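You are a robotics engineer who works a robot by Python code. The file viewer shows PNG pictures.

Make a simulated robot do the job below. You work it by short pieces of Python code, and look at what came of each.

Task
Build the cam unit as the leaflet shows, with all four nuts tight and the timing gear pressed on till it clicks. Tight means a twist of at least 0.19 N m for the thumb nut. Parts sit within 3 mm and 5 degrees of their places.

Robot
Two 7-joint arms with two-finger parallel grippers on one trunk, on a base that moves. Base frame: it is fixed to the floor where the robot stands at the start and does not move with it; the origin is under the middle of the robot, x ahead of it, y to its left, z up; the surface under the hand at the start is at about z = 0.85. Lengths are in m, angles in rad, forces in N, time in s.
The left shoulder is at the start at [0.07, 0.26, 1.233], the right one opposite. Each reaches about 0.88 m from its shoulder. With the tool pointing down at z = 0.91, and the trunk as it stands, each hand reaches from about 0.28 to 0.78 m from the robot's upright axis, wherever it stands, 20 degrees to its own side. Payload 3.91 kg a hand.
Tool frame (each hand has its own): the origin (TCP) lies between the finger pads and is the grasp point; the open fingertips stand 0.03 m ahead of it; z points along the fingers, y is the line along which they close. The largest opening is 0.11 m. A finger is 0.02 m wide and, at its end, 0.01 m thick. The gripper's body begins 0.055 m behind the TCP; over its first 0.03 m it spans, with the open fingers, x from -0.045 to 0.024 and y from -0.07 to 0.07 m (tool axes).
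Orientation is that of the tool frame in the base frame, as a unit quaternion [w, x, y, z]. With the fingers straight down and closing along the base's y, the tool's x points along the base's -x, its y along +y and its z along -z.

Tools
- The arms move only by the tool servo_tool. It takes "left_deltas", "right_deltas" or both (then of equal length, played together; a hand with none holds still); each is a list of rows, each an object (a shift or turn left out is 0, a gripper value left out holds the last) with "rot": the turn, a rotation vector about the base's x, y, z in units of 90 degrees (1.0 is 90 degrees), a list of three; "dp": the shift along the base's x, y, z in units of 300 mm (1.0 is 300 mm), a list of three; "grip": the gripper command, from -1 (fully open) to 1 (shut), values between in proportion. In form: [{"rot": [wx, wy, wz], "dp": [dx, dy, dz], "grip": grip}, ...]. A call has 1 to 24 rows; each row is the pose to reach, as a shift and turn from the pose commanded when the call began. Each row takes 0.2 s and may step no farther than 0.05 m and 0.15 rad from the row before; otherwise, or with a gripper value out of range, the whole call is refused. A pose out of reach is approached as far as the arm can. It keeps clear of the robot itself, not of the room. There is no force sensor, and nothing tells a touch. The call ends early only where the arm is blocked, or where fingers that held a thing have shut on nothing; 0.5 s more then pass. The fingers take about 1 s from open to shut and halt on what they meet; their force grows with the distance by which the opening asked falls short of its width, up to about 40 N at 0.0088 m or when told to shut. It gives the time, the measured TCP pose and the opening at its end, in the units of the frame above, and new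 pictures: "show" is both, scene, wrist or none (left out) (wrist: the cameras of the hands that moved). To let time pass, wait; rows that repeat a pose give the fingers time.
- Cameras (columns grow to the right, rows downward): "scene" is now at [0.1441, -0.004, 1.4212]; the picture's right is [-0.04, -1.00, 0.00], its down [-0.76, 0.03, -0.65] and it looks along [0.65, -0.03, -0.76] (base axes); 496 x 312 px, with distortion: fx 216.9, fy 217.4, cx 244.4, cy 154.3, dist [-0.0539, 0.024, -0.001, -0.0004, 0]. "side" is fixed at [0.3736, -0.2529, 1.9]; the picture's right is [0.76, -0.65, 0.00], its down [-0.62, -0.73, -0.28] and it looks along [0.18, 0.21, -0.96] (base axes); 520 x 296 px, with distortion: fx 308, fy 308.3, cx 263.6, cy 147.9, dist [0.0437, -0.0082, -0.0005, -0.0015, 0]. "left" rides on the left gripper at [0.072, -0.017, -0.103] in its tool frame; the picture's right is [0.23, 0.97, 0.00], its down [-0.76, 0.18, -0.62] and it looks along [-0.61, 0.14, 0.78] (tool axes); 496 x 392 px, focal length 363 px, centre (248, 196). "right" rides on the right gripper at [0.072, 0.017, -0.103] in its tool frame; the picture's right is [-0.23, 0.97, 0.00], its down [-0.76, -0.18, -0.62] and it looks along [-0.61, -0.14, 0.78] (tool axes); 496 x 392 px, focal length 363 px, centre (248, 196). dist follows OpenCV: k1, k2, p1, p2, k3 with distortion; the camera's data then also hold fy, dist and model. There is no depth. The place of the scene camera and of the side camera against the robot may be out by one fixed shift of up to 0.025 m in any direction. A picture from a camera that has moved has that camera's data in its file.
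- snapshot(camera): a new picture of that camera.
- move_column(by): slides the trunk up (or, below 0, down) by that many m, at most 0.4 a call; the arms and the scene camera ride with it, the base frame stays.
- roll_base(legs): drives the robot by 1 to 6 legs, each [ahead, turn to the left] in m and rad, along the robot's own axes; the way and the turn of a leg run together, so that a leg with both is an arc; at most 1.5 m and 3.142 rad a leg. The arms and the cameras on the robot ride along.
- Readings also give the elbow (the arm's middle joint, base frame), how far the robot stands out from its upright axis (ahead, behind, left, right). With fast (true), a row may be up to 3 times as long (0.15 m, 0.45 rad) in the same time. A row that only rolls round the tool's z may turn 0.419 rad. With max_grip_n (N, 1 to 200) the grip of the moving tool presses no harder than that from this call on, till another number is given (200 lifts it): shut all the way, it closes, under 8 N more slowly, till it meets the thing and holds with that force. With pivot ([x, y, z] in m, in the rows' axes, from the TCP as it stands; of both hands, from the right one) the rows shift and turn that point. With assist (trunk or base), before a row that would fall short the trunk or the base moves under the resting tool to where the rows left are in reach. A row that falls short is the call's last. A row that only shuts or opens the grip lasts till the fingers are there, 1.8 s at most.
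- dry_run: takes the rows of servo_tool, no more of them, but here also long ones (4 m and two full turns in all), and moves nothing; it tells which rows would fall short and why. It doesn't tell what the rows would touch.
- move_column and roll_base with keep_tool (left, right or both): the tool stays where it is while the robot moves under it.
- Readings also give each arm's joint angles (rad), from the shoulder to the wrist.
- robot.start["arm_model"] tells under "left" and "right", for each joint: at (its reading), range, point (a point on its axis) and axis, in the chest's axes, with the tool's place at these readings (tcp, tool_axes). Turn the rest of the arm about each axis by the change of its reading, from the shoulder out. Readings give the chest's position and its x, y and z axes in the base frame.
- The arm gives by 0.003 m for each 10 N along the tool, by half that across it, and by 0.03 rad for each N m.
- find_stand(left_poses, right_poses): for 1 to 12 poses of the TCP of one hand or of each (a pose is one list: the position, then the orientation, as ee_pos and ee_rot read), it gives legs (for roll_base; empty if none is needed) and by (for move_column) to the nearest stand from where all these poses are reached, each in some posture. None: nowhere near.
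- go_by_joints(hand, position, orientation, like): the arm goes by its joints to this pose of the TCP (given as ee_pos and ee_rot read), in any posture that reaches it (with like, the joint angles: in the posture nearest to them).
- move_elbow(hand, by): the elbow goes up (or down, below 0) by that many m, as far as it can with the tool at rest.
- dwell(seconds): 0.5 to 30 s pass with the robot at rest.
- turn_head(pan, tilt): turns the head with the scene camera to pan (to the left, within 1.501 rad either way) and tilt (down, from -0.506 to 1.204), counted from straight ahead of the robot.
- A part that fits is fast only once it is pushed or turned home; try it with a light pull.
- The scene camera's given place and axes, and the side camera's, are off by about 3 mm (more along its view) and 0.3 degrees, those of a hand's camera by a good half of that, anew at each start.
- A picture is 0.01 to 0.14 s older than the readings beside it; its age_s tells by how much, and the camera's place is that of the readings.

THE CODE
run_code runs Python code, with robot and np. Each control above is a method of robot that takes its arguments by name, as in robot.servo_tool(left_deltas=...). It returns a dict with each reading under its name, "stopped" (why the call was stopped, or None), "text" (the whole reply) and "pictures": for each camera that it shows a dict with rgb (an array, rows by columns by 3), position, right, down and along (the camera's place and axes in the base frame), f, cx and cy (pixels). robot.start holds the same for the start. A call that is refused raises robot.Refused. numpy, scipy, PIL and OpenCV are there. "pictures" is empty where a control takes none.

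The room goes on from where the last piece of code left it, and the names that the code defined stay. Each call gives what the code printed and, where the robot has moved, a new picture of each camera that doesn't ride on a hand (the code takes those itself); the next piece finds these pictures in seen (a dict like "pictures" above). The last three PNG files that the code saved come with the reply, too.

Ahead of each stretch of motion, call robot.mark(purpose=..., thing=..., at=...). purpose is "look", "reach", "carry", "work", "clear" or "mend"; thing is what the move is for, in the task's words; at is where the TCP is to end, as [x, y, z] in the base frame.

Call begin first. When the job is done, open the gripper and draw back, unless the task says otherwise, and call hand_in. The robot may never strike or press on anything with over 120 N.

Request:
begin()

```text
The code runs in /workdir/runs/start0.
t: 0.0
left_ee_pos: [0.5604, 0.2928, 1.1722]
left_ee_rot: [0.001, 0.0, 1.0, 0.0]
left_width: 0.1096
left_joint angles: [2.232, 0.501, -2.084, 1.503, -1.459, 0.578, 2.454]
left_elbow: [0.3505, 0.4176, 1.4338]
right_ee_pos: [0.47, -0.1459, 1.155]
right_ee_rot: [0.0, 0.0, 1.0, -0.001]
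right_width: 0.11
right_joint angles: [2.571, 0.148, -2.489, 1.977, -0.578, 0.675, -3.011]
right_elbow: [0.296, -0.2983, 1.535]
trunk travel left (down, up): [-0.743, 0.197]
robot x, y, heading: [0.005, -0.003, -0.004]
stands out: [0.615, 0.284, 0.501, 0.369]
chest position: [-0.0001, -0.0002, 1.2321]
chest axes: [[1.0, 0.0, -0.0002], [0.0, 1.0, -0.0001], [0.0002, 0.0001, 1.0]]
head pan, tilt: [-0.044, 0.86]
at 0 s; pictures: scene, side
```

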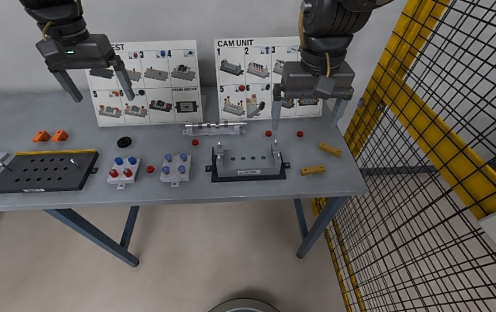

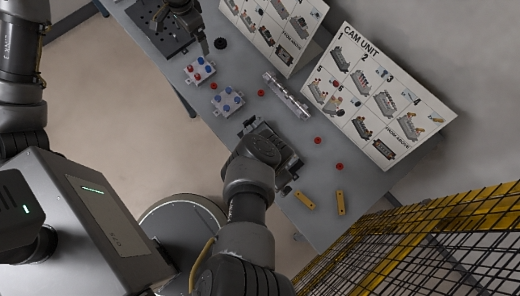

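```python
from PIL import Image
import cv2
print(robot.start.keys())
def save(p,name,scale=3,crop=None):
    im=p['rgb'] if isinstance(p,dict) else p
    if crop: im=im[crop[1]:crop[3],crop[0]:crop[2]]
    Image.fromarray(im.astype(np.uint8)).resize((int(im.shape[1]*scale),int(im.shape[0]*scale)),Image.LANCZOS).save(name)
S={}
for c in ['scene','side','left','right']:
    r=robot.snapshot(camera=c)
    S[c]=r['pictures'][c]
    print(c,{k:v for k,v in S[c].items() if k!='rgb'})
print(robot.start['arm_model'])
save(S['left'],'l.png',2);save(S['right'],'r.png',2);save(S['scene'],'s.png',3)
```

```text
dict_keys(['stopped', 'text', 't', 'left_ee_pos', 'left_ee_rot', 'left_width', 'left_joint angles', 'left_elbow', 'right_ee_pos', 'right_ee_rot', 'right_width', 'right_joint angles', 'right_elbow', 'trunk travel left (down, up)', 'robot x, y, heading', 'stands out', 'chest position', 'chest axes', 'head pan, tilt', 'pictures', 'arm_model'])
scene {'position': array([ 0.1441, -0.004 ,  1.4212]), 'right': array([-4.38e-02, -9.99e-01,  1.00e-04]), 'down': array([-0.7578,  0.0332, -0.6516]), 'along': array([ 0.651 , -0.0286, -0.7585]), 'f': 216.9, 'cx': 244.4, 'cy': 154.3, 'fy': 217.4, 'dist': array([-0.0539,  0.024 , -0.001 , -0.0004,  0.    ]), 'model': 'radial', 'age_s': 0.035}
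side {'position': array([ 0.3736, -0.2529,  1.9   ]), 'right': array([ 0.7636, -0.6456,  0.    ]), 'down': array([-0.6196, -0.7328, -0.2813]), 'along': array([ 0.1817,  0.2148, -0.9596]), 'f': 308.0, 'cx': 263.6, 'cy': 147.9, 'fy': 308.3, 'dist': array([ 0.0437, -0.0082, -0.0005, -0.0015,  0.    ]), 'model': 'radial', 'age_s': 0.02}
left {'position': array([0.4895, 0.2757, 1.2781]), 'right': array([-2.279e-01,  9.736e-01,  1.000e-04]), 'down': array([0.7611, 0.1781, 0.6236]), 'along': array([ 0.6071,  0.1423, -0.7817]), 'f': 363.1, 'cx': 248.0, 'cy': 196.0, 'age_s': 0.027}
right {'position': array([ 0.3966, -0.1293,  1.2576]), 'right': array([2.288e-01, 9.734e-01, 2.000e-04]), 'down': array([ 0.7611, -0.179 ,  0.6235]), 'along': array([ 0.607 , -0.1425, -0.7818]), 'f': 363.1, 'cx': 248.0, 'cy': 196.0, 'age_s': 0.043}
{'left': {'at': [2.23245, 0.50126, -2.08322, 1.5029, -1.45997, 0.57805, 2.45446], 'range': [[-1.15192, 2.96706], [-0.40143, 2.56563], [-2.56563, 2.56563], [0.03491, 2.51327], [-1.46608, 1.46608], [-2.00713, 2.00713], [-3.00197, 3.00197]], 'point': [[0.0698, 0.1877, 0.0001], [0.0698, 0.2601, 0.0001], [0.1483, 0.3146, 0.0613], [0.3511, 0.4182, 0.2], [0.5284, 0.2653, 0.1955], [0.5611, 0.2922, 0.1306], [0.5611, 0.2921, 0.0756]], 'axis': [[0.0, -1.0, -0.0001], [-0.6146, -0.0001, 0.7889], [-0.6918, -0.4806, -0.539], [0.3498, 0.43, -0.8323], [-0.6474, -0.5313, -0.5465], [-0.6344, 0.773, -0.0001], [-0.0001, 0.0, 1.0]], 'slides': [False, False, False, False, False, False, False], 'tcp': [0.5612, 0.2921, -0.0594], 'tool_axes': [[-1.0, 0.0, -0.0001], [0.0, 1.0, 0.0], [0.0001, 0.0, -1.0]]}, 'right': {'at': [2.57174, 0.14783, -2.48797, 1.97728, -0.5784, 0.67562, -3.00999], 'range': [[-1.15192, 2.96706], [-0.40143, 2.56563], [-2.56563, 2.56563], [0.03491, 2.51327], [-1.46608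, 1.46608], [-2.00713, 2.00713], [-3.00197, 3.00197]], 'point': [[0.0698, -0.1879, 0.0001], [0.0698, -0.2602, 0.0001], [0.1303, -0.277, 0.0946], [0.2939, -0.2974, 0.3043], [0.4217, -0.1525, 0.1721], [0.4698, -0.1461, 0.1116], [0.4698, -0.1461, 0.0566]], 'axis': [[0.0, -1.0, -0.0001], [0.8421, 0.0, -0.5394], [0.5335, -0.1474, 0.8329], [-0.4489, 0.7852, 0.4265], [0.7734, 0.1023, 0.6256], [-0.1312, 0.9914, 0.0001], [0.0003, 0.0001, -1.0]], 'slides': [False, False, False, False, False, False, False], 'tcp': [0.4699, -0.1461, -0.0784], 'tool_axes': [[-1.0, 0.0, -0.0003], [0.0, 1.0, 0.0001], [0.0003, 0.0001, -1.0]]}}
at 0 s; pictures: l.png, r.png, s.png
```

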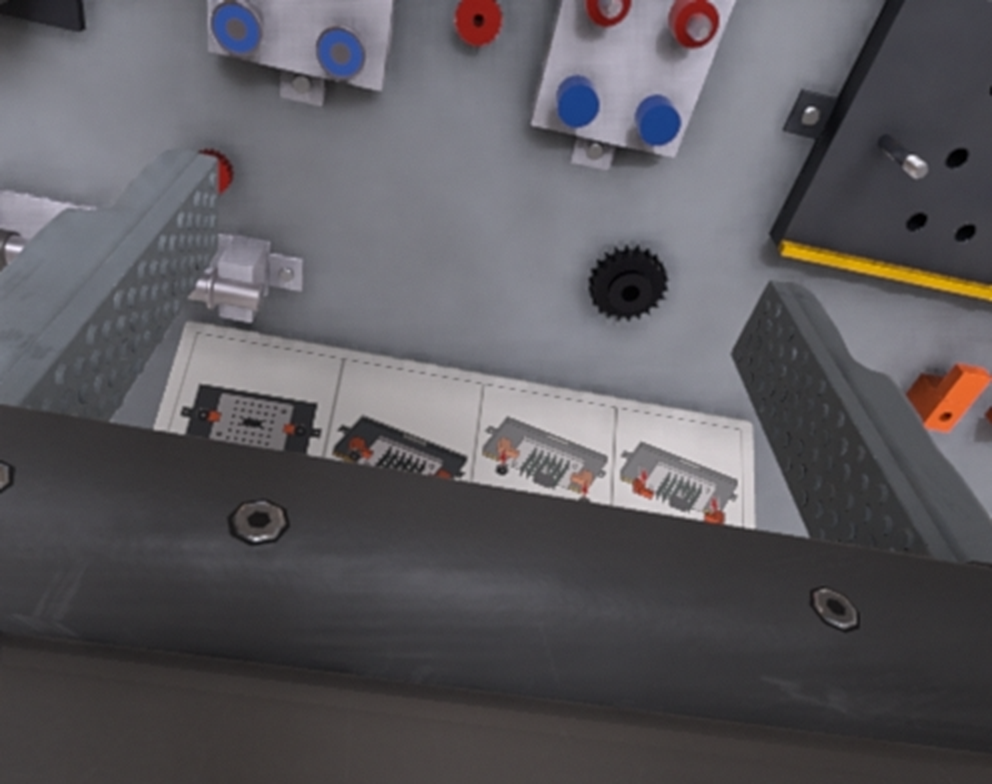

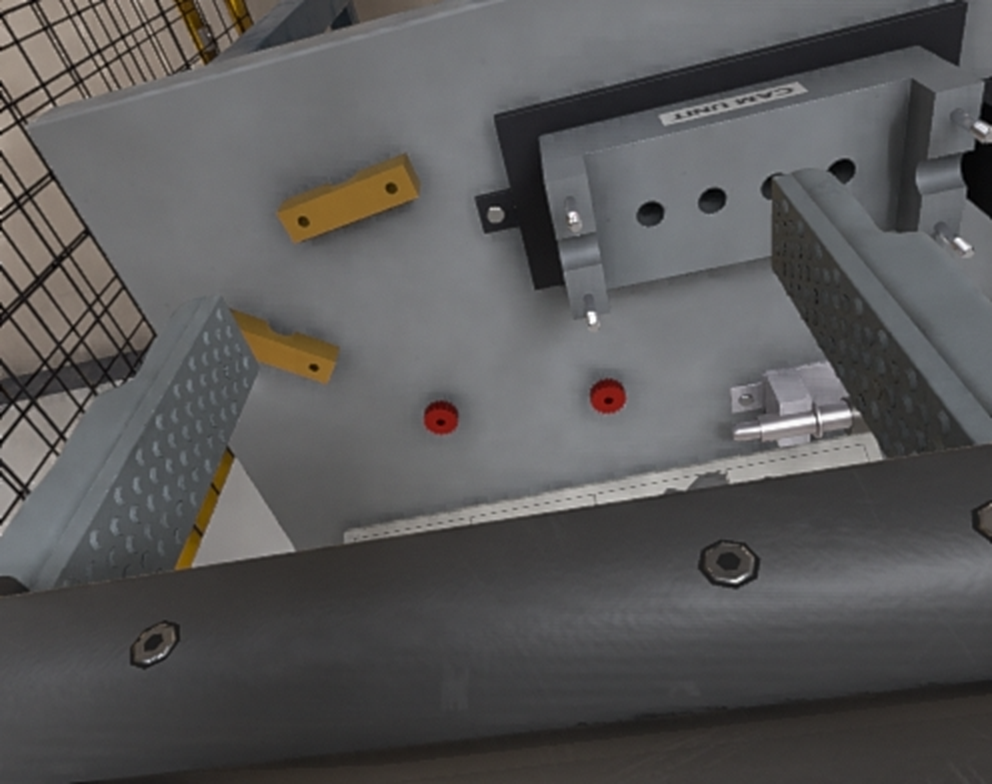

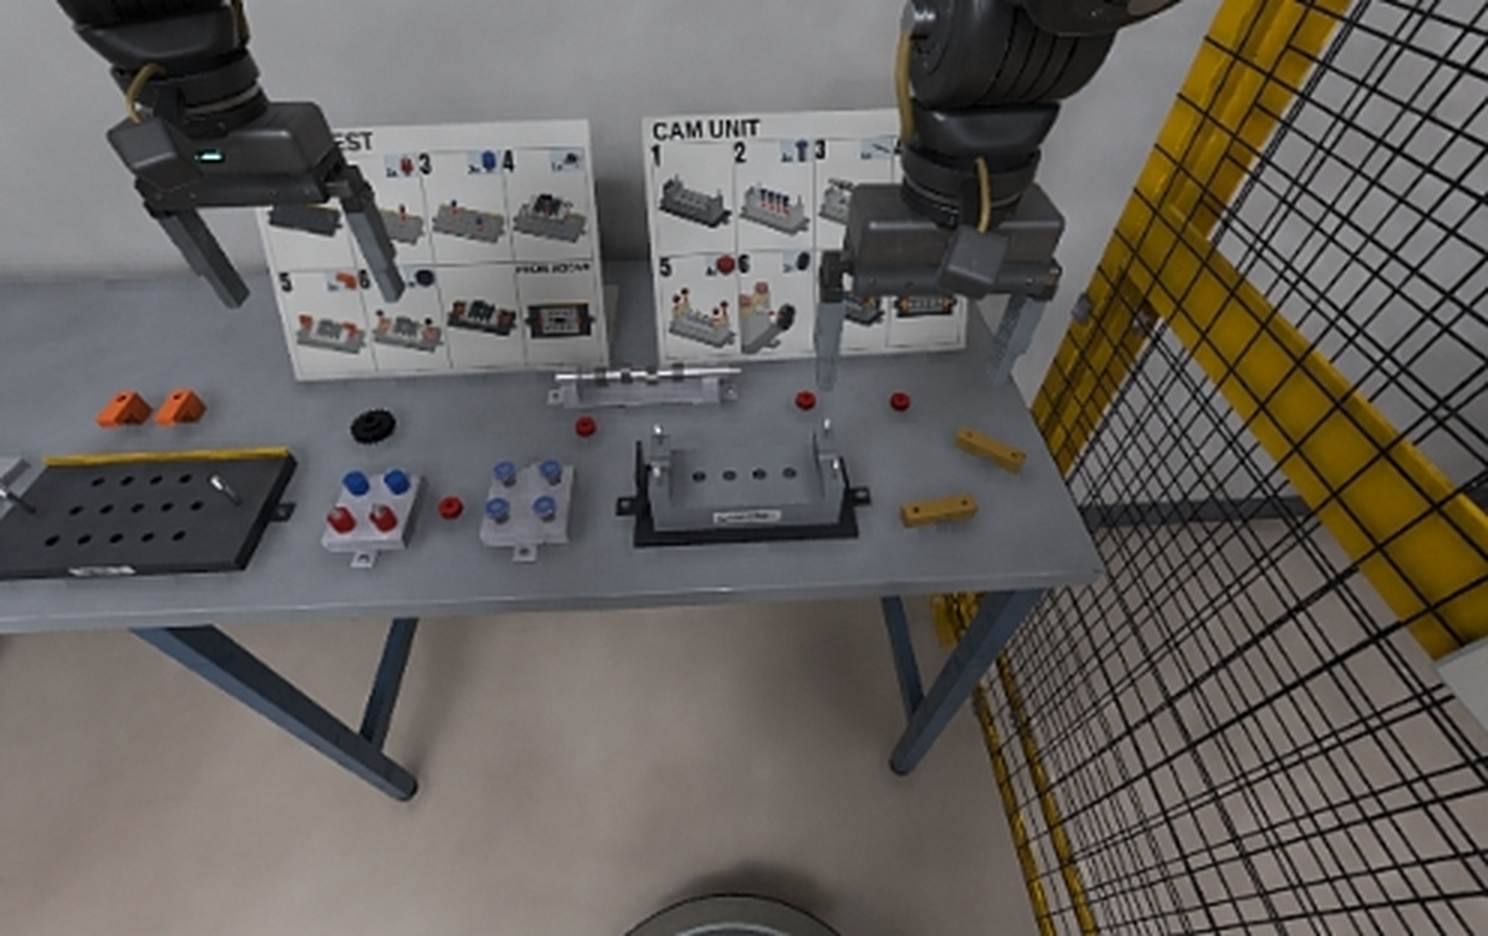

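```python
save(S['side'],'a.png',7,(290,15,465,180))
save(S['side'],'b.png',5,(130,10,370,230))
save(S['scene'],'c.png',8,(150,30,340,190))
```

```text
at 0 s; pictures: a.png, b.png, c.png
```

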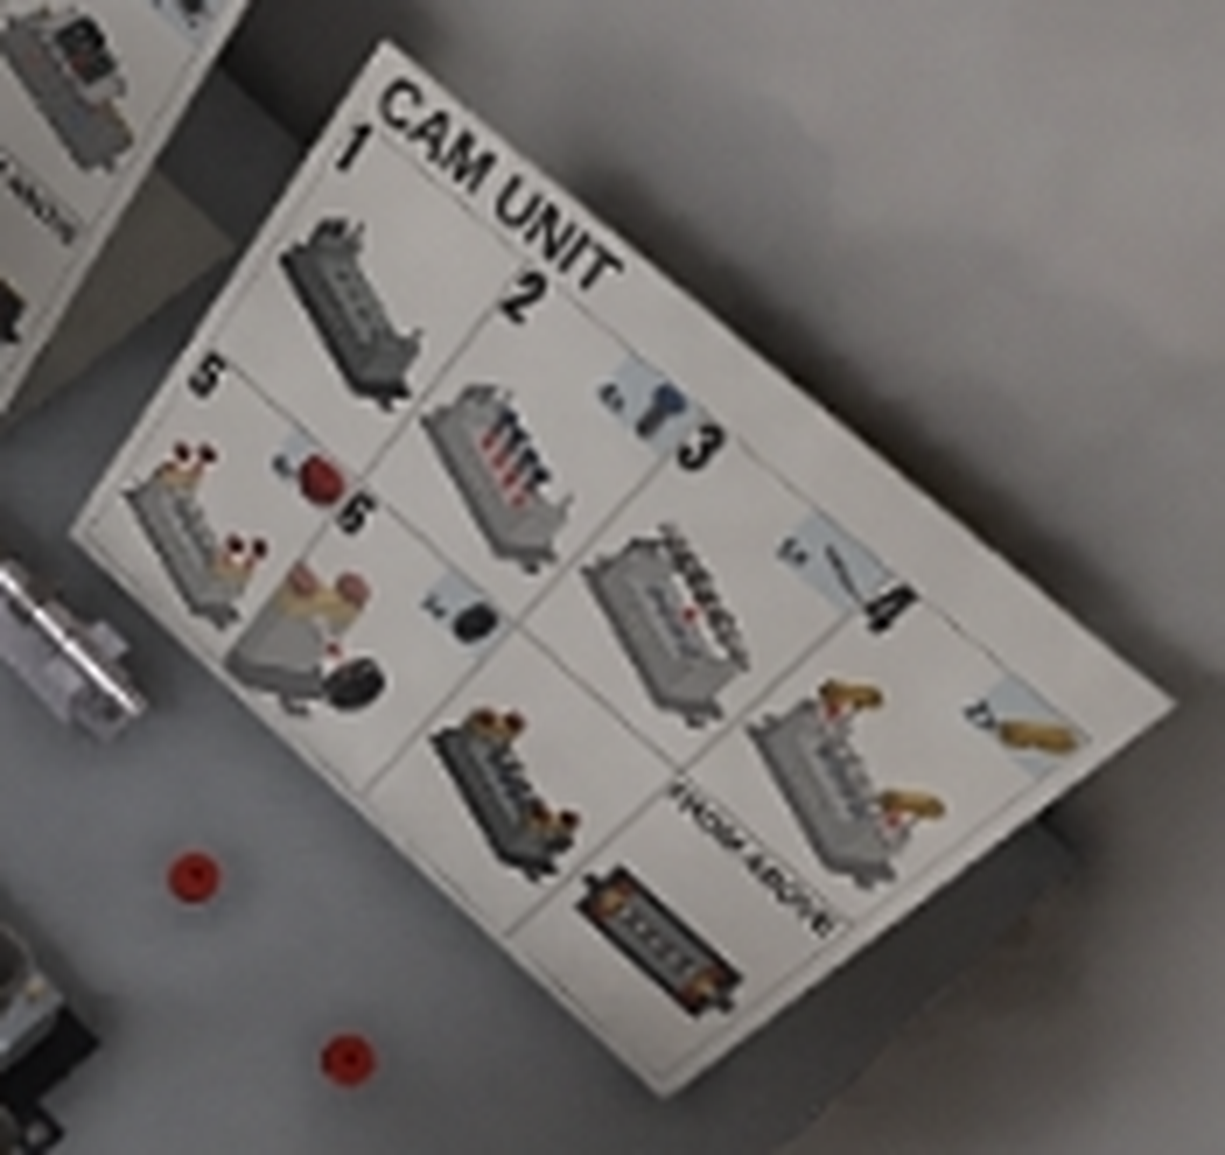

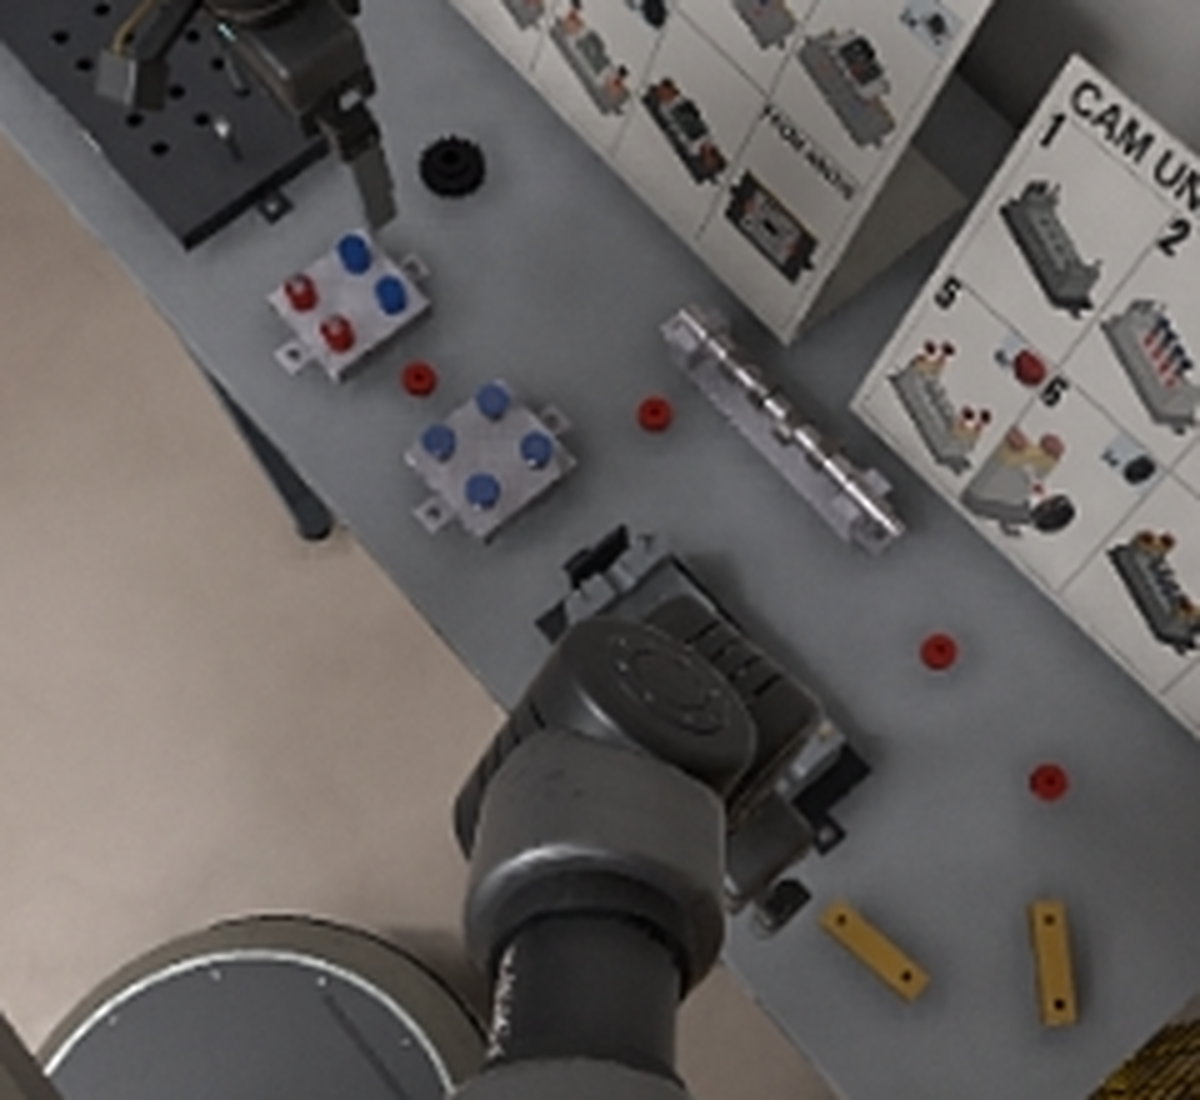

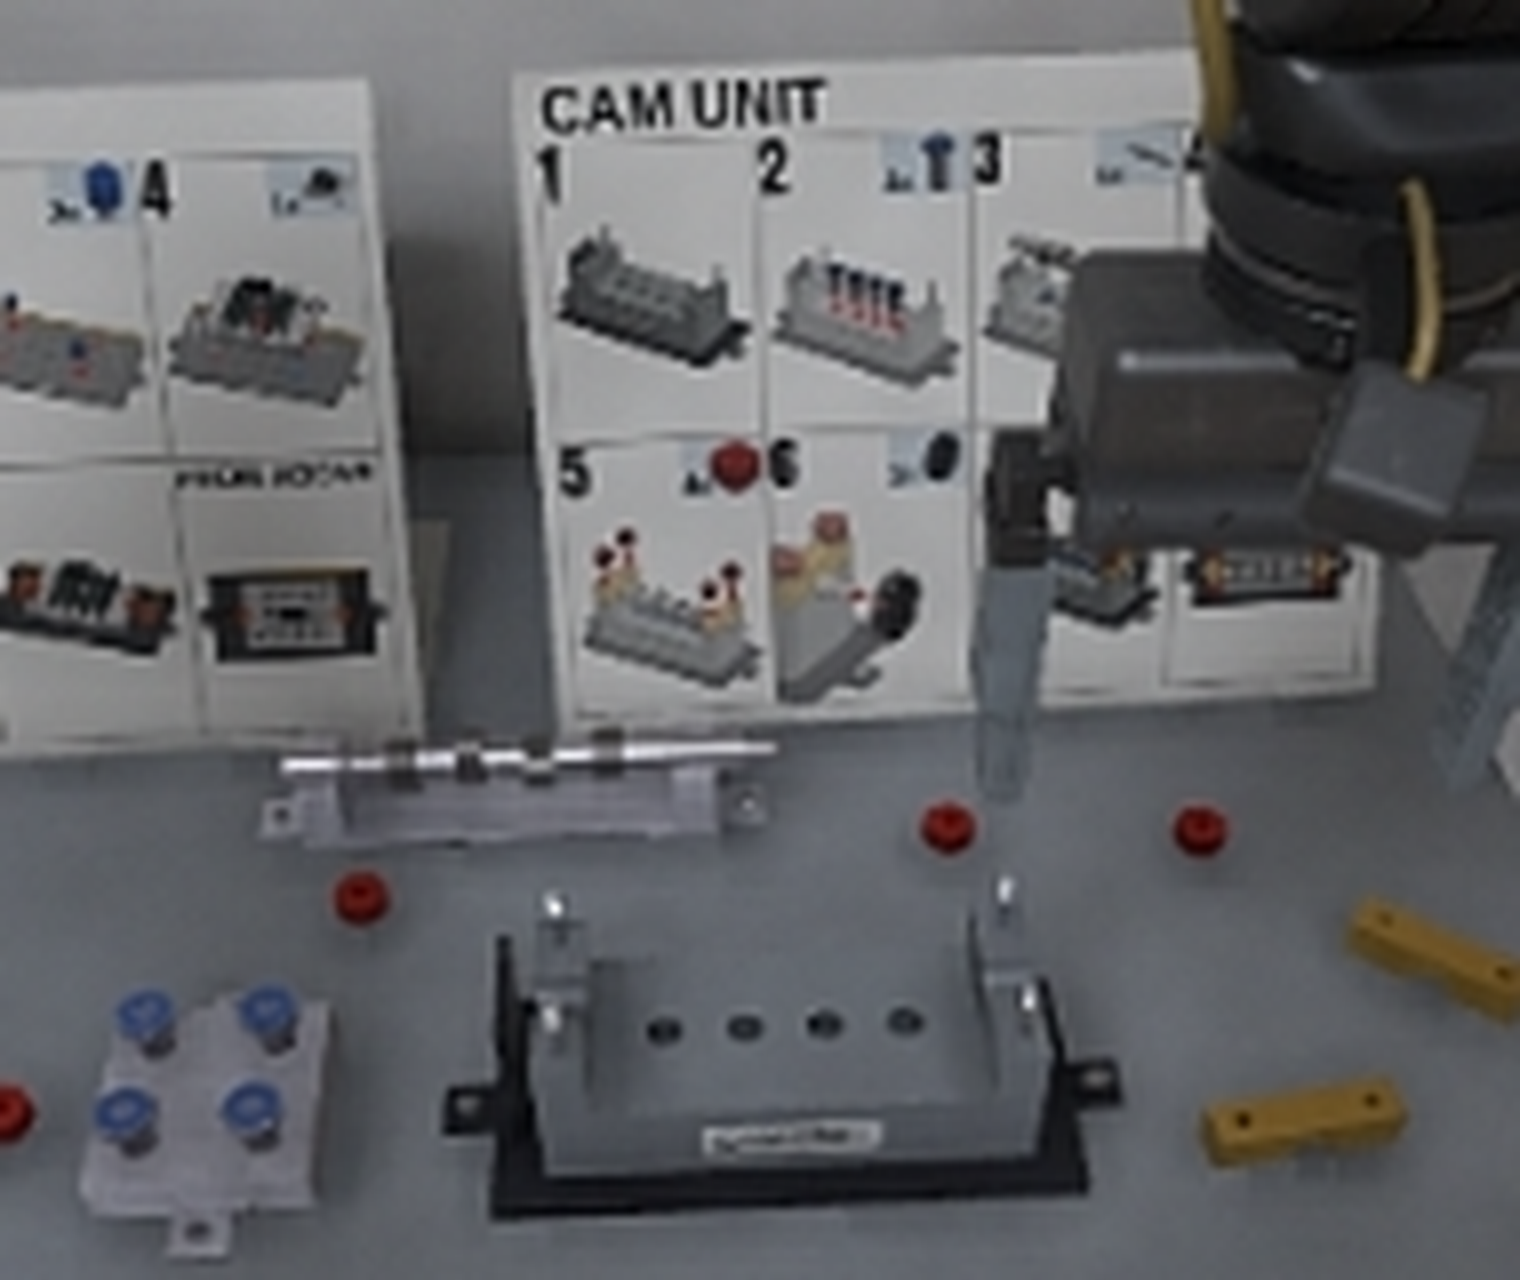

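```python
from scipy.spatial.transform import Rotation as Rot
from scipy.optimize import least_squares
def Kmat(p): return np.array([[p['f'],0,p['cx']],[0,p.get('fy',p['f']),p['cy']],[0,0,1.]])
def Rc(p):
    R=np.array([p['right'],p['down'],p['along']]).T
    u,s,v=np.linalg.svd(R); return u@v
def ray(p,uv):
    uv=np.array(uv,float)
    if 'dist' in p:
        n=cv2.undistortPoints(uv.reshape(1,1,2),Kmat(p),np.array(p['dist'])).ravel()
    else: n=np.array([(uv[0]-p['cx'])/p['f'],(uv[1]-p['cy'])/p['f']])
    d=Rc(p)@np.array([n[0],n[1],1]); return np.array(p['position']),d/np.linalg.norm(d)
def proj(p,X):
    X=np.atleast_2d(np.array(X,float)); c=(X-p['position'])@Rc(p)
    uv,_=cv2.projectPoints(c,np.zeros(3),np.zeros(3),Kmat(p),np.array(p.get('dist',np.zeros(5)),float))
    return uv.reshape(-1,2).squeeze()
def onz(p,uv,z):
    o,d=ray(p,uv); return o+d*(z-o[2])/d[2]
def tri(*obs):
    A=np.zeros((3,3));b=np.zeros(3)
    rs=[ray(p,uv) for p,uv in obs]
    for o,d in rs:
        M=np.eye(3)-np.outer(d,d);A+=M;b+=M@o
    X=np.linalg.solve(A,b)
    return X,[round(float(np.linalg.norm(np.cross(X-o,d))*1000),2) for o,d in rs]
np.set_printoptions(precision=4,suppress=True,linewidth=150)
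def zoom(p,name,crop,scale=8,grid=10,pts=None):
    from PIL import ImageDraw
    im=p['rgb'] if isinstance(p,dict) else p
    x0,y0,x1,y1=[int(v) for v in crop]
    x0=max(x0,0);y0=max(y0,0);x1=min(x1,im.shape[1]);y1=min(y1,im.shape[0])
    I=Image.fromarray(np.clip(im[y0:y1,x0:x1],0,255).astype(np.uint8)).resize(((x1-x0)*scale,(y1-y0)*scale),Image.BICUBIC)
    D=ImageDraw.Draw(I)
    if grid:
        for x in range((x0//grid+1)*grid,x1,grid):
            X=(x-x0+.5)*scale; D.line([X,0,X,6],fill=(0,255,0)); D.text((X-8,7),str(x),fill=(0,255,0))
            for y in range((y0//grid+1)*grid,y1,grid):
                Y=(y-y0+.5)*scale; D.point([X,Y],fill=(0,255,0))
        for y in range((y0//grid+1)*grid,y1,grid):
            Y=(y-y0+.5)*scale; D.line([0,Y,6,Y],fill=(0,255,0)); D.text((8,Y-5),str(y),fill=(0,255,0))
    if pts is not None:
        for u,v in np.atleast_2d(pts):
            X=(u-x0+.5)*scale;Y=(v-y0+.5)*scale
            D.ellipse([X-1,Y-1,X+1,Y+1],fill=(255,0,255))
    if name: I.save(name)
    return I
def blobs(p,mask,minA=8):
    n,l,st,c=cv2.connectedComponentsWithStats(mask.astype(np.uint8))
    return [(c[i],st[i]) for i in range(1,n) if st[i][4]>=minA]
def redmask(p):
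    a=p['rgb'].astype(float); return (a[...,0]>1.8*a[...,1])&(a[...,0]>1.8*a[...,2])&(a[...,0]>45)
for c in S:
    print(c)
    for cc,st in blobs(S[c],redmask(S[c]),15): print('  ',cc,st,onz(S[c],cc,0.857))
```

```text
scene
   [241.5     87.7273] [239  86   6   5  22] [ 1.0382 -0.0297  0.857 ]
   [ 41.2353 136.6723] [ 33 131  17  11 119] [0.749  0.7416 0.857 ]
   [ 59.955  135.8468] [ 53 131  15  10 111] [0.7504 0.6715 0.857 ]
   [268.     132.8333] [266 131   6   5  24] [ 0.7302 -0.1184  0.857 ]
   [299.76 132.96] [297 131   6   5  25] [ 0.7246 -0.2379  0.857 ]
   [194.6429 141.4643] [192 139   6   6  28] [0.6972 0.1521 0.857 ]
   [149.55  168.775] [146 166   8   7  40] [0.5795 0.2875 0.857 ]
   [127.9412 173.1471] [124 169   8   8  34] [0.5644 0.3542 0.857 ]
   [113.9459 173.5676] [110 170   8   7  37] [0.5645 0.4    0.857 ]
side
   [190.1053  68.9474] [187  66   6   6  19] [0.5596 0.3981 0.857 ]
   [197.4211  76.8947] [195  74   5   6  19] [0.5606 0.3537 0.857 ]
   [335.25  83.25] [333  81   6   6  24] [ 0.9388 -0.0003  0.857 ]
   [213.4242  85.4242] [211  83   6   6  33] [0.5849 0.2872 0.857 ]
   [260.5  92.5] [258  90   6   6  32] [0.7008 0.1517 0.857 ]
   [317.25   139.9444] [314 137   7   7  36] [ 0.7356 -0.1201  0.857 ]
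   [339.2439 166.    ] [336 163   7   7  41] [ 0.729  -0.2385  0.857 ]
left
   [238.73    10.2403] [228   0  23  23 437] [0.575  0.2858 0.857 ]
   [301.8786   6.2286] [293   0  22  13 140] [0.5562 0.3493 0.857 ]
   [345.7941   9.5588] [337   0  22  24 306] [0.5487 0.3953 0.857 ]
   [111.2596  85.9808] [104  76  12  20 104] [0.6901 0.1549 0.857 ]
   [473.2217 197.3039] [454 183  42  32 803] [0.7426 0.6792 0.857 ]
   [106.1  207.55] [104 206   5   5  20] [0.8877 0.1472 0.857 ]
   [179.8095 222.7619] [175 219  10   9  42] [0.8936 0.26   0.857 ]
   [320.7143 242.9762] [317 237   9  11  42] [0.886  0.4921 0.857 ]
   [356.7143 258.3143] [353 256   8   6  35] [0.9074 0.5655 0.857 ]
right
   [303.453  197.8419] [295 190  18  17 234] [ 0.7289 -0.1266  0.857 ]
   [220.0717 208.5157] [212 201  17  16 223] [ 0.721  -0.2471  0.857 ]
at 0 s; pictures: none, as the robot has not moved
```

```python
sc,sd=S['scene'],S['side']
# leaflet corners
print('leaf TL',tri((sc,(150+515/8,30+73/8)),(sd,(290+385/7,15+38/7))))
print('leaf BL',tri((sc,(150+560/8,30+730/8)),(sd,(290+68/7,15+537/7))))
print('leaf BR',tri((sc,(150+1372/8,30+688/8)),(sd,(290+665/7,15+1098/7))))
for a,b in [((145,1013),(492,400)),((268,1008),(536,450)),((125,1110),(438,440)),((252,1106),(482,490))]:
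    print('tappet',tri((sc,(149.5+a[0]/8,29.5+a[1]/8)),(sd,(129.5+b[0]/5,9.5+b[1]/5))))
for a,b in [((905,1022),(650,213)),((825,1025),(711,200)),((663,1031),(842,170))]:
    print('hole',tri((sc,(149.5+a[0]/8,29.5+a[1]/8)),(S['right'],(b[0]/2-.5,b[1]/2-.5))))
print('table corner',onz(sc,(1100/3,570/3),0.85), onz(S['right'],(15,61),0.85))
for z in (0,0.1,0.2): print('fence bottom',onz(sc,(1050/3,930/3),z),onz(sc,(985/3,700/3),z))
zoom(sc,'a.png',(290,0,496,312),4,20); zoom(sd,'b.png',(260,130,520,296),4,20)
r=robot.dry_run(right_deltas=[{'dp':[0.6,-0.5,-0.4],'rot':[0,-0.33,0]}]); print(r)
```

```text
leaf TL (array([0.9719, 0.0707, 1.1039]), [2.07, 2.07])
leaf BL (array([0.8204, 0.0647, 0.8428]), [0.51, 0.51])
leaf BR (array([ 0.84  , -0.3569,  0.8411]), [1.74, 1.74])
tappet (array([0.6099, 0.2273, 0.8821]), [0.23, 0.23])
tappet (array([0.6094, 0.1761, 0.883 ]), [0.31, 0.31])
tappet (array([0.5602, 0.2265, 0.8825]), [0.91, 0.91])
tappet (array([0.5604, 0.1764, 0.8819]), [0.36, 0.36])
hole (array([ 0.5834, -0.0843,  0.8882]), [3.59, 3.59])
hole (array([ 0.5834, -0.0519,  0.888 ]), [3.29, 3.29])
hole (array([0.5794, 0.0132, 0.893 ]), [2.59, 2.59])
table corner [ 0.4726 -0.3965  0.85  ] [ 0.4678 -0.411   0.85  ]
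fence bottom [ 0.2233 -0.5836  0.    ] [ 0.6476 -0.5855  0.    ]
fence bottom [ 0.2177 -0.5428  0.1   ] [ 0.6122 -0.5446  0.1   ]
fence bottom [ 0.2121 -0.502   0.2   ] [ 0.5767 -0.5037  0.2   ]
{'stopped': None, 'text': 'right hand would fall short: row 1 (row 1: joint 3, 7 at its end (1 is at the shoulder); short by 0.248 m and 0.489 rad; another posture of the arm reaches the last pose; with assist the robot looks for a place from which the rows are in reach)', 'right hand would fall short': 'row 1 (row 1: joint 3, 7 at its end (1 is at the shoulder); short by 0.248 m and 0.489 rad; another posture of the arm reaches the last pose; with assist the robot looks for a place from which the rows are in reach)', 'pictures': {}}
at 0 s; pictures: scene, side, a.png, b.png
```

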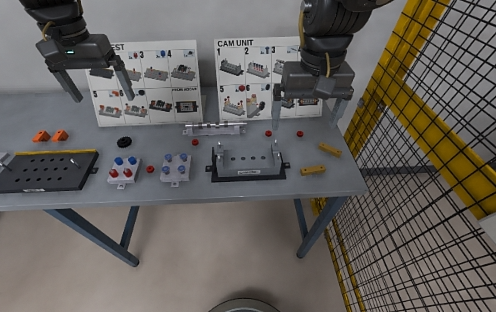

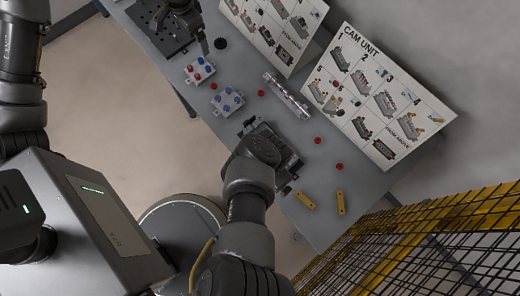

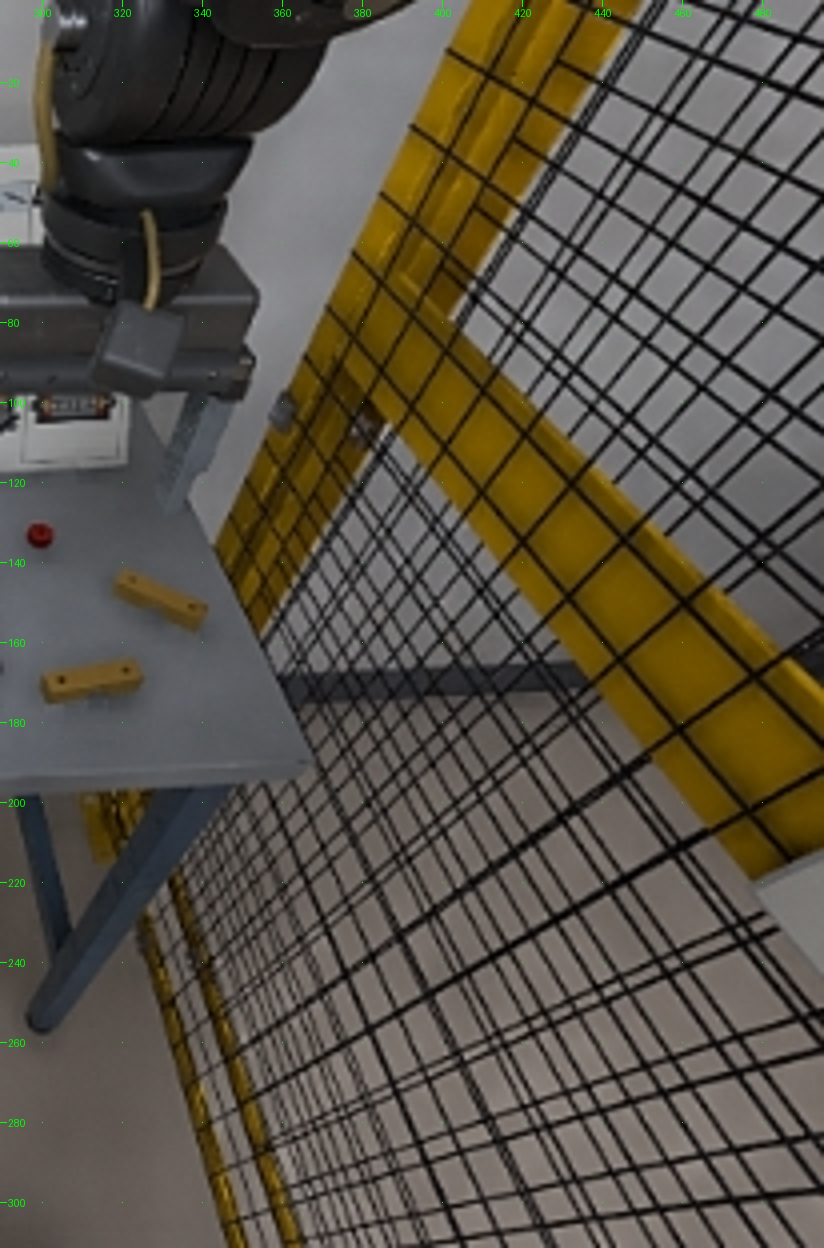

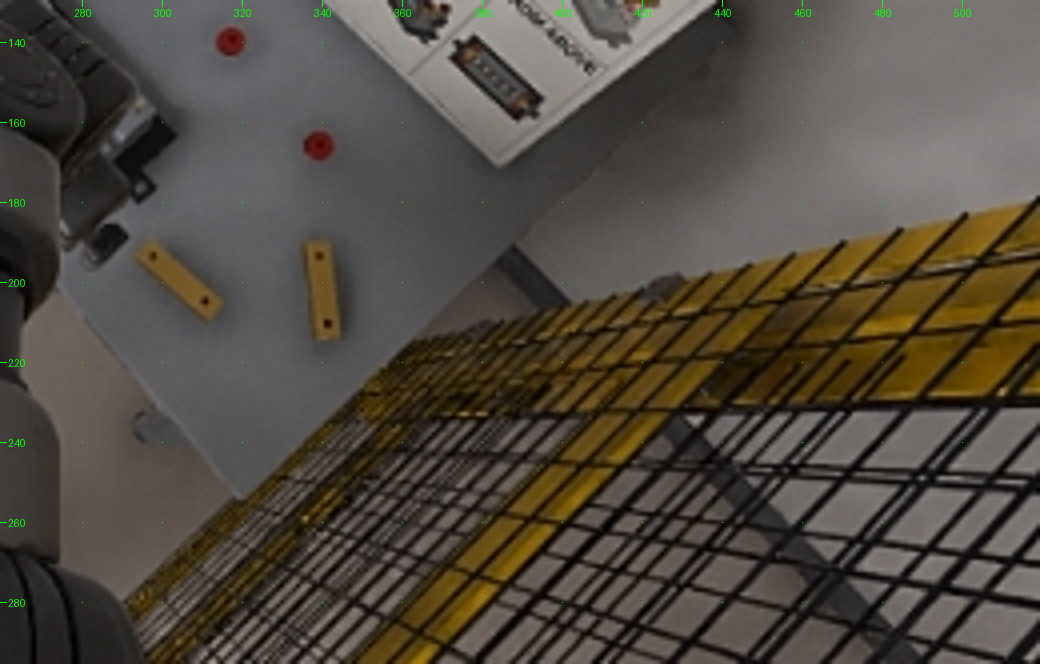

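```python
print('fence clip',tri((sc,(359.5,102)),(sd,(424,201))))
AM=robot.start['arm_model']
def fk(h,q,allp=False):
    m=AM[h];R=np.eye(3);t=np.zeros(3);P=[];A=[]
    for i in range(7):
        a=np.array(m['axis'][i]);a=a/np.linalg.norm(a);p=np.array(m['point'][i])
        P.append(R@p+t);A.append(R@a)
        Ri=Rot.from_rotvec(a*(q[i]-m['at'][i])).as_matrix()
        t=R@(p-Ri@p)+t;R=R@Ri
    pos=R@np.array(m['tcp'])+t;Rt=R@np.array(m['tool_axes']).T
    return (pos,Rt,np.array(P),np.array(A)) if allp else (pos,Rt)
def q2R(q): return Rot.from_quat([q[1],q[2],q[3],q[0]])
def R2q(R): x=R.as_quat(); return [float(x[3]),float(x[0]),float(x[1]),float(x[2])]
DOWN=q2R([0,0,1,0])
def ori(yaw=0,pitch=0,roll=0):
    # yaw about base z (deg); pitch>0 tips fingers toward the side the camera looks to
    return Rot.from_euler('z',yaw,degrees=True)*Rot.from_euler('y',-pitch,degrees=True)*Rot.from_euler('x',roll,degrees=True)*DOWN
CMD={'left':[np.array([0.5611,0.2922,1.173]),DOWN],'right':[np.array([0.4698,-0.1461,1.1545]),DOWN]}
LAST=robot.start
def row(h,p,R,g=None):
    d={'dp':[float(v) for v in (np.array(p)-CMD[h][0])/0.3],'rot':[float(v) for v in (R*CMD[h][1].inv()).as_rotvec()/(np.pi/2)]}
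    if g is not None: d['grip']=float(g)
    return d
def dry(h,poses):
    r=robot.dry_run(**{h+'_deltas':[row(h,p,R) for p,R in poses]}); return r['text']
for yaw in (0,-15,-30,-60):
    for p in ([0.65,-0.25,1.05],[0.68,-0.15,1.08]):
        print(yaw,p,dry('right',[(p,ori(yaw,30))]))
print(dry('left',[([0.585,0.2,1.0],ori(-90)),([0.56,0.176,0.9],ori(-90)),([0.56,0.176,1.0],ori(-90)),([0.58,-0.085,1.0],ori(-90)),([0.58,-0.085,0.92],ori(-90)),([0.75,0.08,1.0],ori(-90)),([0.75,0.08,0.9],ori(-90))]))
```

```text
fence clip (array([ 0.8335, -0.4917,  0.9128]), [0.63, 0.63])
0 [0.65, -0.25, 1.05] right hand would fall short: row 1 (row 1: joint 3, 7 at its end (1 is at the shoulder); short by 0.216 m and 0.489 rad; another posture of the arm reaches the last pose; with assist the robot looks for a place from which the rows are in reach)
0 [0.68, -0.15, 1.08] right hand would fall short: row 1 (row 1: joint 3, 7 at its end (1 is at the shoulder); short by 0.191 m and 0.436 rad; another posture of the arm reaches the last pose; with assist the robot looks for a place from which the rows are in reach)
-15 [0.65, -0.25, 1.05] right hand would fall short: row 1 (row 1: joint 3, 7 at its end (1 is at the shoulder); short by 0.176 m and 0.436 rad; another posture of the arm reaches the last pose; with assist the robot looks for a place from which the rows are in reach)
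-15 [0.68, -0.15, 1.08] every row is in reach
-30 [0.65, -0.25, 1.05] every row is in reach
-30 [0.68, -0.15, 1.08] every row is in reach
-60 [0.65, -0.25, 1.05] every row is in reach
-60 [0.68, -0.15, 1.08] every row is in reach
left hand would fall short: row 4, 5, 6, 7 (row 4: the arm would meet the other arm; short by 0.044 m and 0.0 rad; no clear posture reaches the last pose from here; it does with the base 0.1 m ahead and 0.0 to the left; it does with the tool turned by [0.0, -0.524, 0.0] rad about the base axes; with assist the robot looks for a place from which the rows are in reach)
at 0 s; pictures: scene, side
```

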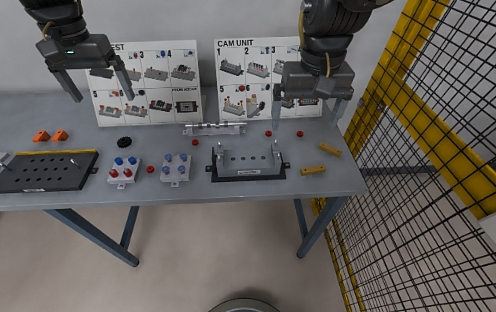

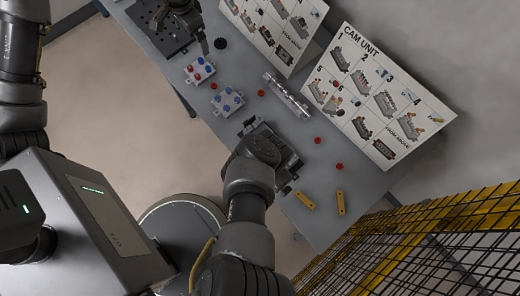

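```python
def chest(r=None):
    r=r or LAST
    return np.array(r['chest position']),np.array(r['chest axes']).T
def fkb(h,q,r=None):
    c,Rch=chest(r);p,R,P,A=fk(h,q,True); return Rch@p+c,Rch@R,P@Rch.T+c,A@Rch.T
def sim(h,poses,q=None,n=30,verbose=True):
    q=np.array(LAST[h+'_joint angles'] if q is None else q,float);rg=np.array(AM[h]['range'])
    p0,R0,_,_=fkb(h,q);R0=Rot.from_matrix(R0)
    for p1,R1 in poses:
        p1=np.array(p1,float);w=(R1*R0.inv()).as_rotvec()
        for s in np.linspace(0,1,n)[1:]:
            pt=p0+(p1-p0)*s;Rt=Rot.from_rotvec(w*s)*R0
            for it in range(4):
                p,R,P,A=fkb(h,q);e=np.r_[pt-p,(Rt*Rot.from_matrix(R).inv()).as_rotvec()]
                J=np.vstack([np.cross(A,p-P).T,A.T])
                q=np.clip(q+J.T@np.linalg.solve(J@J.T+1e-5*np.eye(6),e),rg[:,0],rg[:,1])
        if verbose: print(p1,'q',q.round(2),'elbow',P[3].round(3),'wrist',P[5].round(3),'err',np.abs(e).max().round(4))
        p0,R0=p1,R1
    return q
CAMT={}
for h,sg in (('left',1),('right',-1)):
    Rt=q2R(robot.start[h+'_ee_rot'])
    CAMT[h]=(np.array([0.072,-0.017*sg,-0.103]),DOWN.inv().as_matrix()@Rc(S[h]))
def vcam(h,p,R):
    t,M=CAMT[h];M=R.as_matrix()@M
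    return dict(position=np.array(p)+R.apply(t),right=M[:,0],down=M[:,1],along=M[:,2],f=363.1,cx=248,cy=196)
leaf=np.array([[0.972,0.07,1.104],[0.82,0.065,0.845],[0.84,-0.36,0.845],[0.99,-0.35,1.104]])
for yaw,pit,rol in ((-25,35,20),(-25,35,30),(-30,40,35)):
  for p in ([0.76,-0.2,1.03],):
    R=Rot.from_euler('x',rol,degrees=True)*Rot.from_euler('y',-pit,degrees=True)*ori(yaw)
    print(yaw,pit,rol,proj(vcam('right',p,R),leaf).round(0).tolist(),vcam('right',p,R)['position'])
    sim('right',[(p,R)]);print(dry('right',[(p,R)]))
sim('right',[([0.56,-0.27,1.0],ori(-90)),([0.56,-0.27,0.885],ori(-90)),([0.65,-0.34,0.885],ori(-120)),([0.72,-0.247,0.885],ori(-120))])
```

```text
-25 35 20 [[806.0, -32.0], [397.0, -374.0], [55.0, 203.0], [325.0, 406.0]] [ 0.6534 -0.1744  1.0937]
[ 0.76 -0.2   1.03] q [ 1.96  0.31 -2.53  1.31 -0.26  0.12 -2.94] elbow [ 0.417 -0.361  1.348] wrist [ 0.651 -0.253  1.176] err 0.0
every row is in reach
-25 35 30 [[718.0, -71.0], [302.0, -304.0], [51.0, 252.0], [357.0, 422.0]] [ 0.6534 -0.1858  1.0971]
[ 0.76 -0.2   1.03] q [ 1.91  0.4  -2.47  1.3  -0.15  0.15 -2.93] elbow [ 0.413 -0.391  1.329] wrist [ 0.651 -0.278  1.165] err 0.0
every row is in reach
-30 40 35 [[673.0, -161.0], [213.0, -324.0], [66.0, 280.0], [395.0, 392.0]] [ 0.6525 -0.1839  1.0954]
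[ 0.76 -0.2   1.03] q [ 1.88  0.46 -2.43  1.36 -0.08  0.02 -2.85] elbow [ 0.408 -0.411  1.316] wrist [ 0.638 -0.283  1.149] err 0.0
every row is in reach
[ 0.56 -0.27  1.  ] q [ 2.14  0.36 -2.57  1.71 -0.75  0.42 -1.89] elbow [ 0.387 -0.38   1.403] wrist [ 0.56 -0.27  1.19] err 0.0
[ 0.56  -0.27   0.885] q [ 1.88  0.35 -2.57  1.61 -0.68  0.26 -1.91] elbow [ 0.421 -0.375  1.317] wrist [ 0.56  -0.27   1.075] err 0.0004
[ 0.65  -0.34   0.885] q [ 1.75  0.34 -2.56  1.09 -0.75  0.54 -1.71] elbow [ 0.431 -0.37   1.271] wrist [ 0.65  -0.34   1.075] err 0.0
[ 0.72  -0.247  0.885] q [ 1.52 -0.03 -2.57  0.37 -0.78  1.   -1.72] elbow [ 0.445 -0.23   1.187] wrist [ 0.72  -0.225  1.081] err 0.192
at 0 s; pictures: scene, side
```

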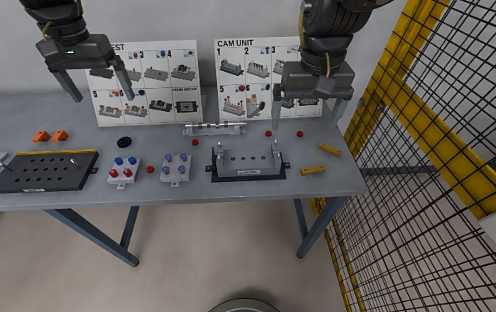

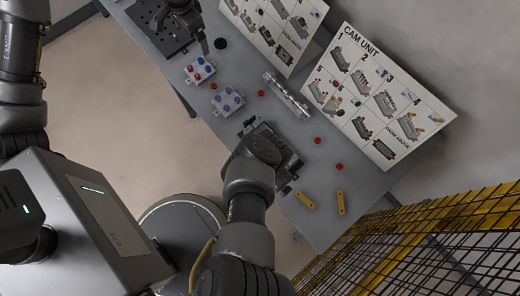

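```python
def lp(u,v): return leaf[1]+(leaf[2]-leaf[1])*u+(leaf[0]-leaf[1])*v
pts=np.array([lp(.27,.05),lp(.27,.42),lp(.97,.12),lp(.97,.3),lp(.52,.75),lp(.9,.75)])
poly=np.array([[5,5],[491,5],[491,110],[400,78],[378,90],[378,135],[435,225],[100,280],[138,180],[112,140],[5,200]],np.float32)
res=[]
for yaw in (-10,-20,-30):
 for pit in (20,25,30,35):
  for rol in (0,10,20,30):
   for x in (0.66,0.70,0.74,0.78):
    for y in (-0.18,-0.22,-0.26):
     for z in (1.05,1.09,1.13):
      R=Rot.from_euler('x',rol,degrees=True)*Rot.from_euler('y',-pit,degrees=True)*ori(yaw)
      c=vcam('right',[x,y,z],R);uv=proj(c,pts)
      m=min(cv2.pointPolygonTest(poly,(float(a),float(b)),True) for a,b in uv)
      if m>0: res.append((np.linalg.norm(c['position']-lp(.55,.25)),yaw,pit,rol,x,y,z,m))
res.sort();print(len(res))
k=0
for r in res[:150]:
    _,yaw,pit,rol,x,y,z,m=r
    R=Rot.from_euler('x',rol,degrees=True)*Rot.from_euler('y',-pit,degrees=True)*ori(yaw)
    q=sim('right',[([x,y,z],R)],n=8,verbose=False);P=fkb('right',q)[2]
    if q[5]>0.25 and q[6]>-2.97 and P[3][1]>-0.39 and q[2]>-2.56:
        print(np.round(r,3),q.round(2),P[3],P[5]);k+=1
        if k>15:break
```

```text
0
at 0 s; pictures: none, as the robot has not moved
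```

```python
pts=np.array([lp(.3,.1),lp(.45,.3),lp(.96,.2),lp(.55,.7),lp(.72,.65)])
res=[]
for yaw in (-10,-20,-30,-45,-60):
 for pit in (20,30,40,50):
  for rol in (0,10,20,30,40):
   for x in (0.58,0.62,0.66,0.70,0.74,0.78):
    for y in (-0.14,-0.18,-0.22,-0.26):
     for z in (1.05,1.10,1.15,1.2):
      R=Rot.from_euler('x',rol,degrees=True)*Rot.from_euler('y',-pit,degrees=True)*ori(yaw)
      c=vcam('right',[x,y,z],R);uv=proj(c,pts)
      m=min(cv2.pointPolygonTest(poly,(float(a),float(b)),True) for a,b in uv)
      if m>0: res.append((np.linalg.norm(c['position']-lp(.55,.25)),yaw,pit,rol,x,y,z,m))
res.sort();print(len(res))
k=0
for r in res[:400]:
    _,yaw,pit,rol,x,y,z,m=r
    R=Rot.from_euler('x',rol,degrees=True)*Rot.from_euler('y',-pit,degrees=True)*ori(yaw)
    q=sim('right',[([x,y,z],R)],n=6,verbose=False);P=fkb('right',q)[2]
    if q[5]>0.2 and q[6]>-2.97 and P[3][1]>-0.39 and q[2]>-2.56:
        print(np.round(r,3),q.round(2),P[3],P[5]);k+=1
        if k>20:break
```

```text
579
[  0.397 -30.     20.     30.      0.74   -0.18    1.15    7.457] [ 2.1   0.33 -2.42  1.15 -0.35  0.67 -2.81] [ 0.3967 -0.3648  1.3944] [ 0.675  -0.2692  1.3046]
[  0.398 -30.     20.     20.      0.74   -0.14    1.15    0.125] [ 2.13  0.16 -2.48  1.1  -0.45  0.66 -2.8 ] [ 0.4025 -0.3032  1.4099] [ 0.675  -0.201   1.3178]
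[  0.398 -60.     30.     20.      0.74   -0.14    1.15    1.736] [ 2.14  0.24 -2.38  1.29 -0.5   0.34 -2.28] [ 0.3952 -0.3297  1.4149] [ 0.645  -0.1962  1.3046]
[  0.399 -45.     20.     20.      0.74   -0.14    1.15    1.803] [ 2.12  0.17 -2.44  1.09 -0.5   0.65 -2.57] [ 0.4038 -0.3055  1.4068] [ 0.675  -0.201   1.3178]
[  0.418 -30.     20.     20.      0.7    -0.18    1.15    1.393] [ 2.22  0.3  -2.49  1.35 -0.44  0.55 -2.8 ] [ 0.3766 -0.354   1.4352] [ 0.635  -0.241   1.3178]
[  0.418 -30.     30.     30.      0.7    -0.14    1.15    5.038] [ 2.2   0.37 -2.41  1.53 -0.33  0.23 -2.67] [ 0.3748 -0.3785  1.4249] [ 0.605  -0.2222  1.2925]
[  0.419 -45.     30.     20.      0.7    -0.14    1.15    0.089] [ 2.23  0.28 -2.42  1.5  -0.46  0.25 -2.45] [ 0.376  -0.3456  1.4398] [ 0.605  -0.1962  1.3046]
[  0.419 -60.     40.     30.      0.78   -0.18    1.2     6.32 ] [ 2.13  0.37 -2.32  1.23 -0.39  0.27 -2.29] [ 0.3878 -0.3747  1.4051] [ 0.6579 -0.2527  1.3261]
[  0.42  -60.     30.     20.      0.7    -0.14    1.15    5.037] [ 2.21  0.29 -2.38  1.49 -0.5   0.24 -2.21] [ 0.3777 -0.3501  1.4352] [ 0.605  -0.1962  1.3046]
[  0.423 -45.     30.     30.      0.78   -0.14    1.2     2.032] [ 2.1   0.24 -2.35  1.03 -0.41  0.56 -2.52] [ 0.4032 -0.3271  1.401 ] [ 0.685  -0.2222  1.3425]
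[  0.425 -60.     30.     30.      0.78   -0.18    1.2     6.126] [ 2.09  0.31 -2.32  1.03 -0.45  0.58 -2.34] [ 0.3987 -0.3536  1.3972] [ 0.685  -0.2622  1.3425]
[  0.426 -45.     20.     30.      0.78   -0.18    1.2     9.659] [ 2.04  0.2  -2.41  0.76 -0.44  0.93 -2.63] [ 0.4144 -0.3169  1.3811] [ 0.715  -0.2692  1.3546]
[  0.429 -60.     20.     20.      0.78   -0.14    1.2    10.947] [ 2.04  0.03 -2.49  0.64 -0.58  0.96 -2.42] [ 0.4183 -0.2526  1.3825] [ 0.715  -0.201   1.3678]
[  0.43  -45.     20.     40.      0.78   -0.22    1.2     1.407] [ 1.99  0.34 -2.32  0.77 -0.35  0.97 -2.62] [ 0.4102 -0.3669  1.3621] [ 0.715  -0.3347  1.3368]
[  0.44  -60.     20.     40.      0.78   -0.26    1.2    11.147] [ 1.98  0.38 -2.31  0.69 -0.41  1.04 -2.46] [ 0.4092 -0.3781  1.3547] [ 0.715  -0.3747  1.3368]
[  0.441 -45.     30.     30.      0.74   -0.14    1.2     3.954] [ 2.18  0.31 -2.34  1.28 -0.41  0.43 -2.47] [ 0.3823 -0.3565  1.425 ] [ 0.645  -0.2222  1.3425]
[  0.441 -60.     30.     30.      0.74   -0.18    1.2     7.951] [ 2.18  0.39 -2.33  1.28 -0.44  0.45 -2.29] [ 0.3758 -0.3847  1.4193] [ 0.645  -0.2622  1.3425]
[  0.441 -60.     30.     20.      0.74   -0.14    1.2     3.388] [ 2.21  0.22 -2.37  1.23 -0.54  0.45 -2.28] [ 0.3829 -0.3231  1.4374] [ 0.645  -0.1962  1.3546]
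[  0.442 -45.     20.     30.      0.74   -0.18    1.2    12.111] [ 2.15  0.32 -2.38  1.08 -0.44  0.76 -2.58] [ 0.3888 -0.3585  1.4131] [ 0.675  -0.2692  1.3546]
[  0.442 -45.     20.     10.      0.66   -0.14    1.15    4.298] [ 2.3   0.18 -2.47  1.5  -0.59  0.46 -2.47] [ 0.3659 -0.3089  1.4647] [ 0.595  -0.171   1.3258]
[  0.443 -45.     20.     20.      0.74   -0.14    1.2     9.957] [ 2.18  0.15 -2.44  1.02 -0.54  0.76 -2.58] [ 0.3936 -0.296   1.427 ] [ 0.675  -0.201   1.3678]
at 0 s; pictures: none, as the robot has not moved
```

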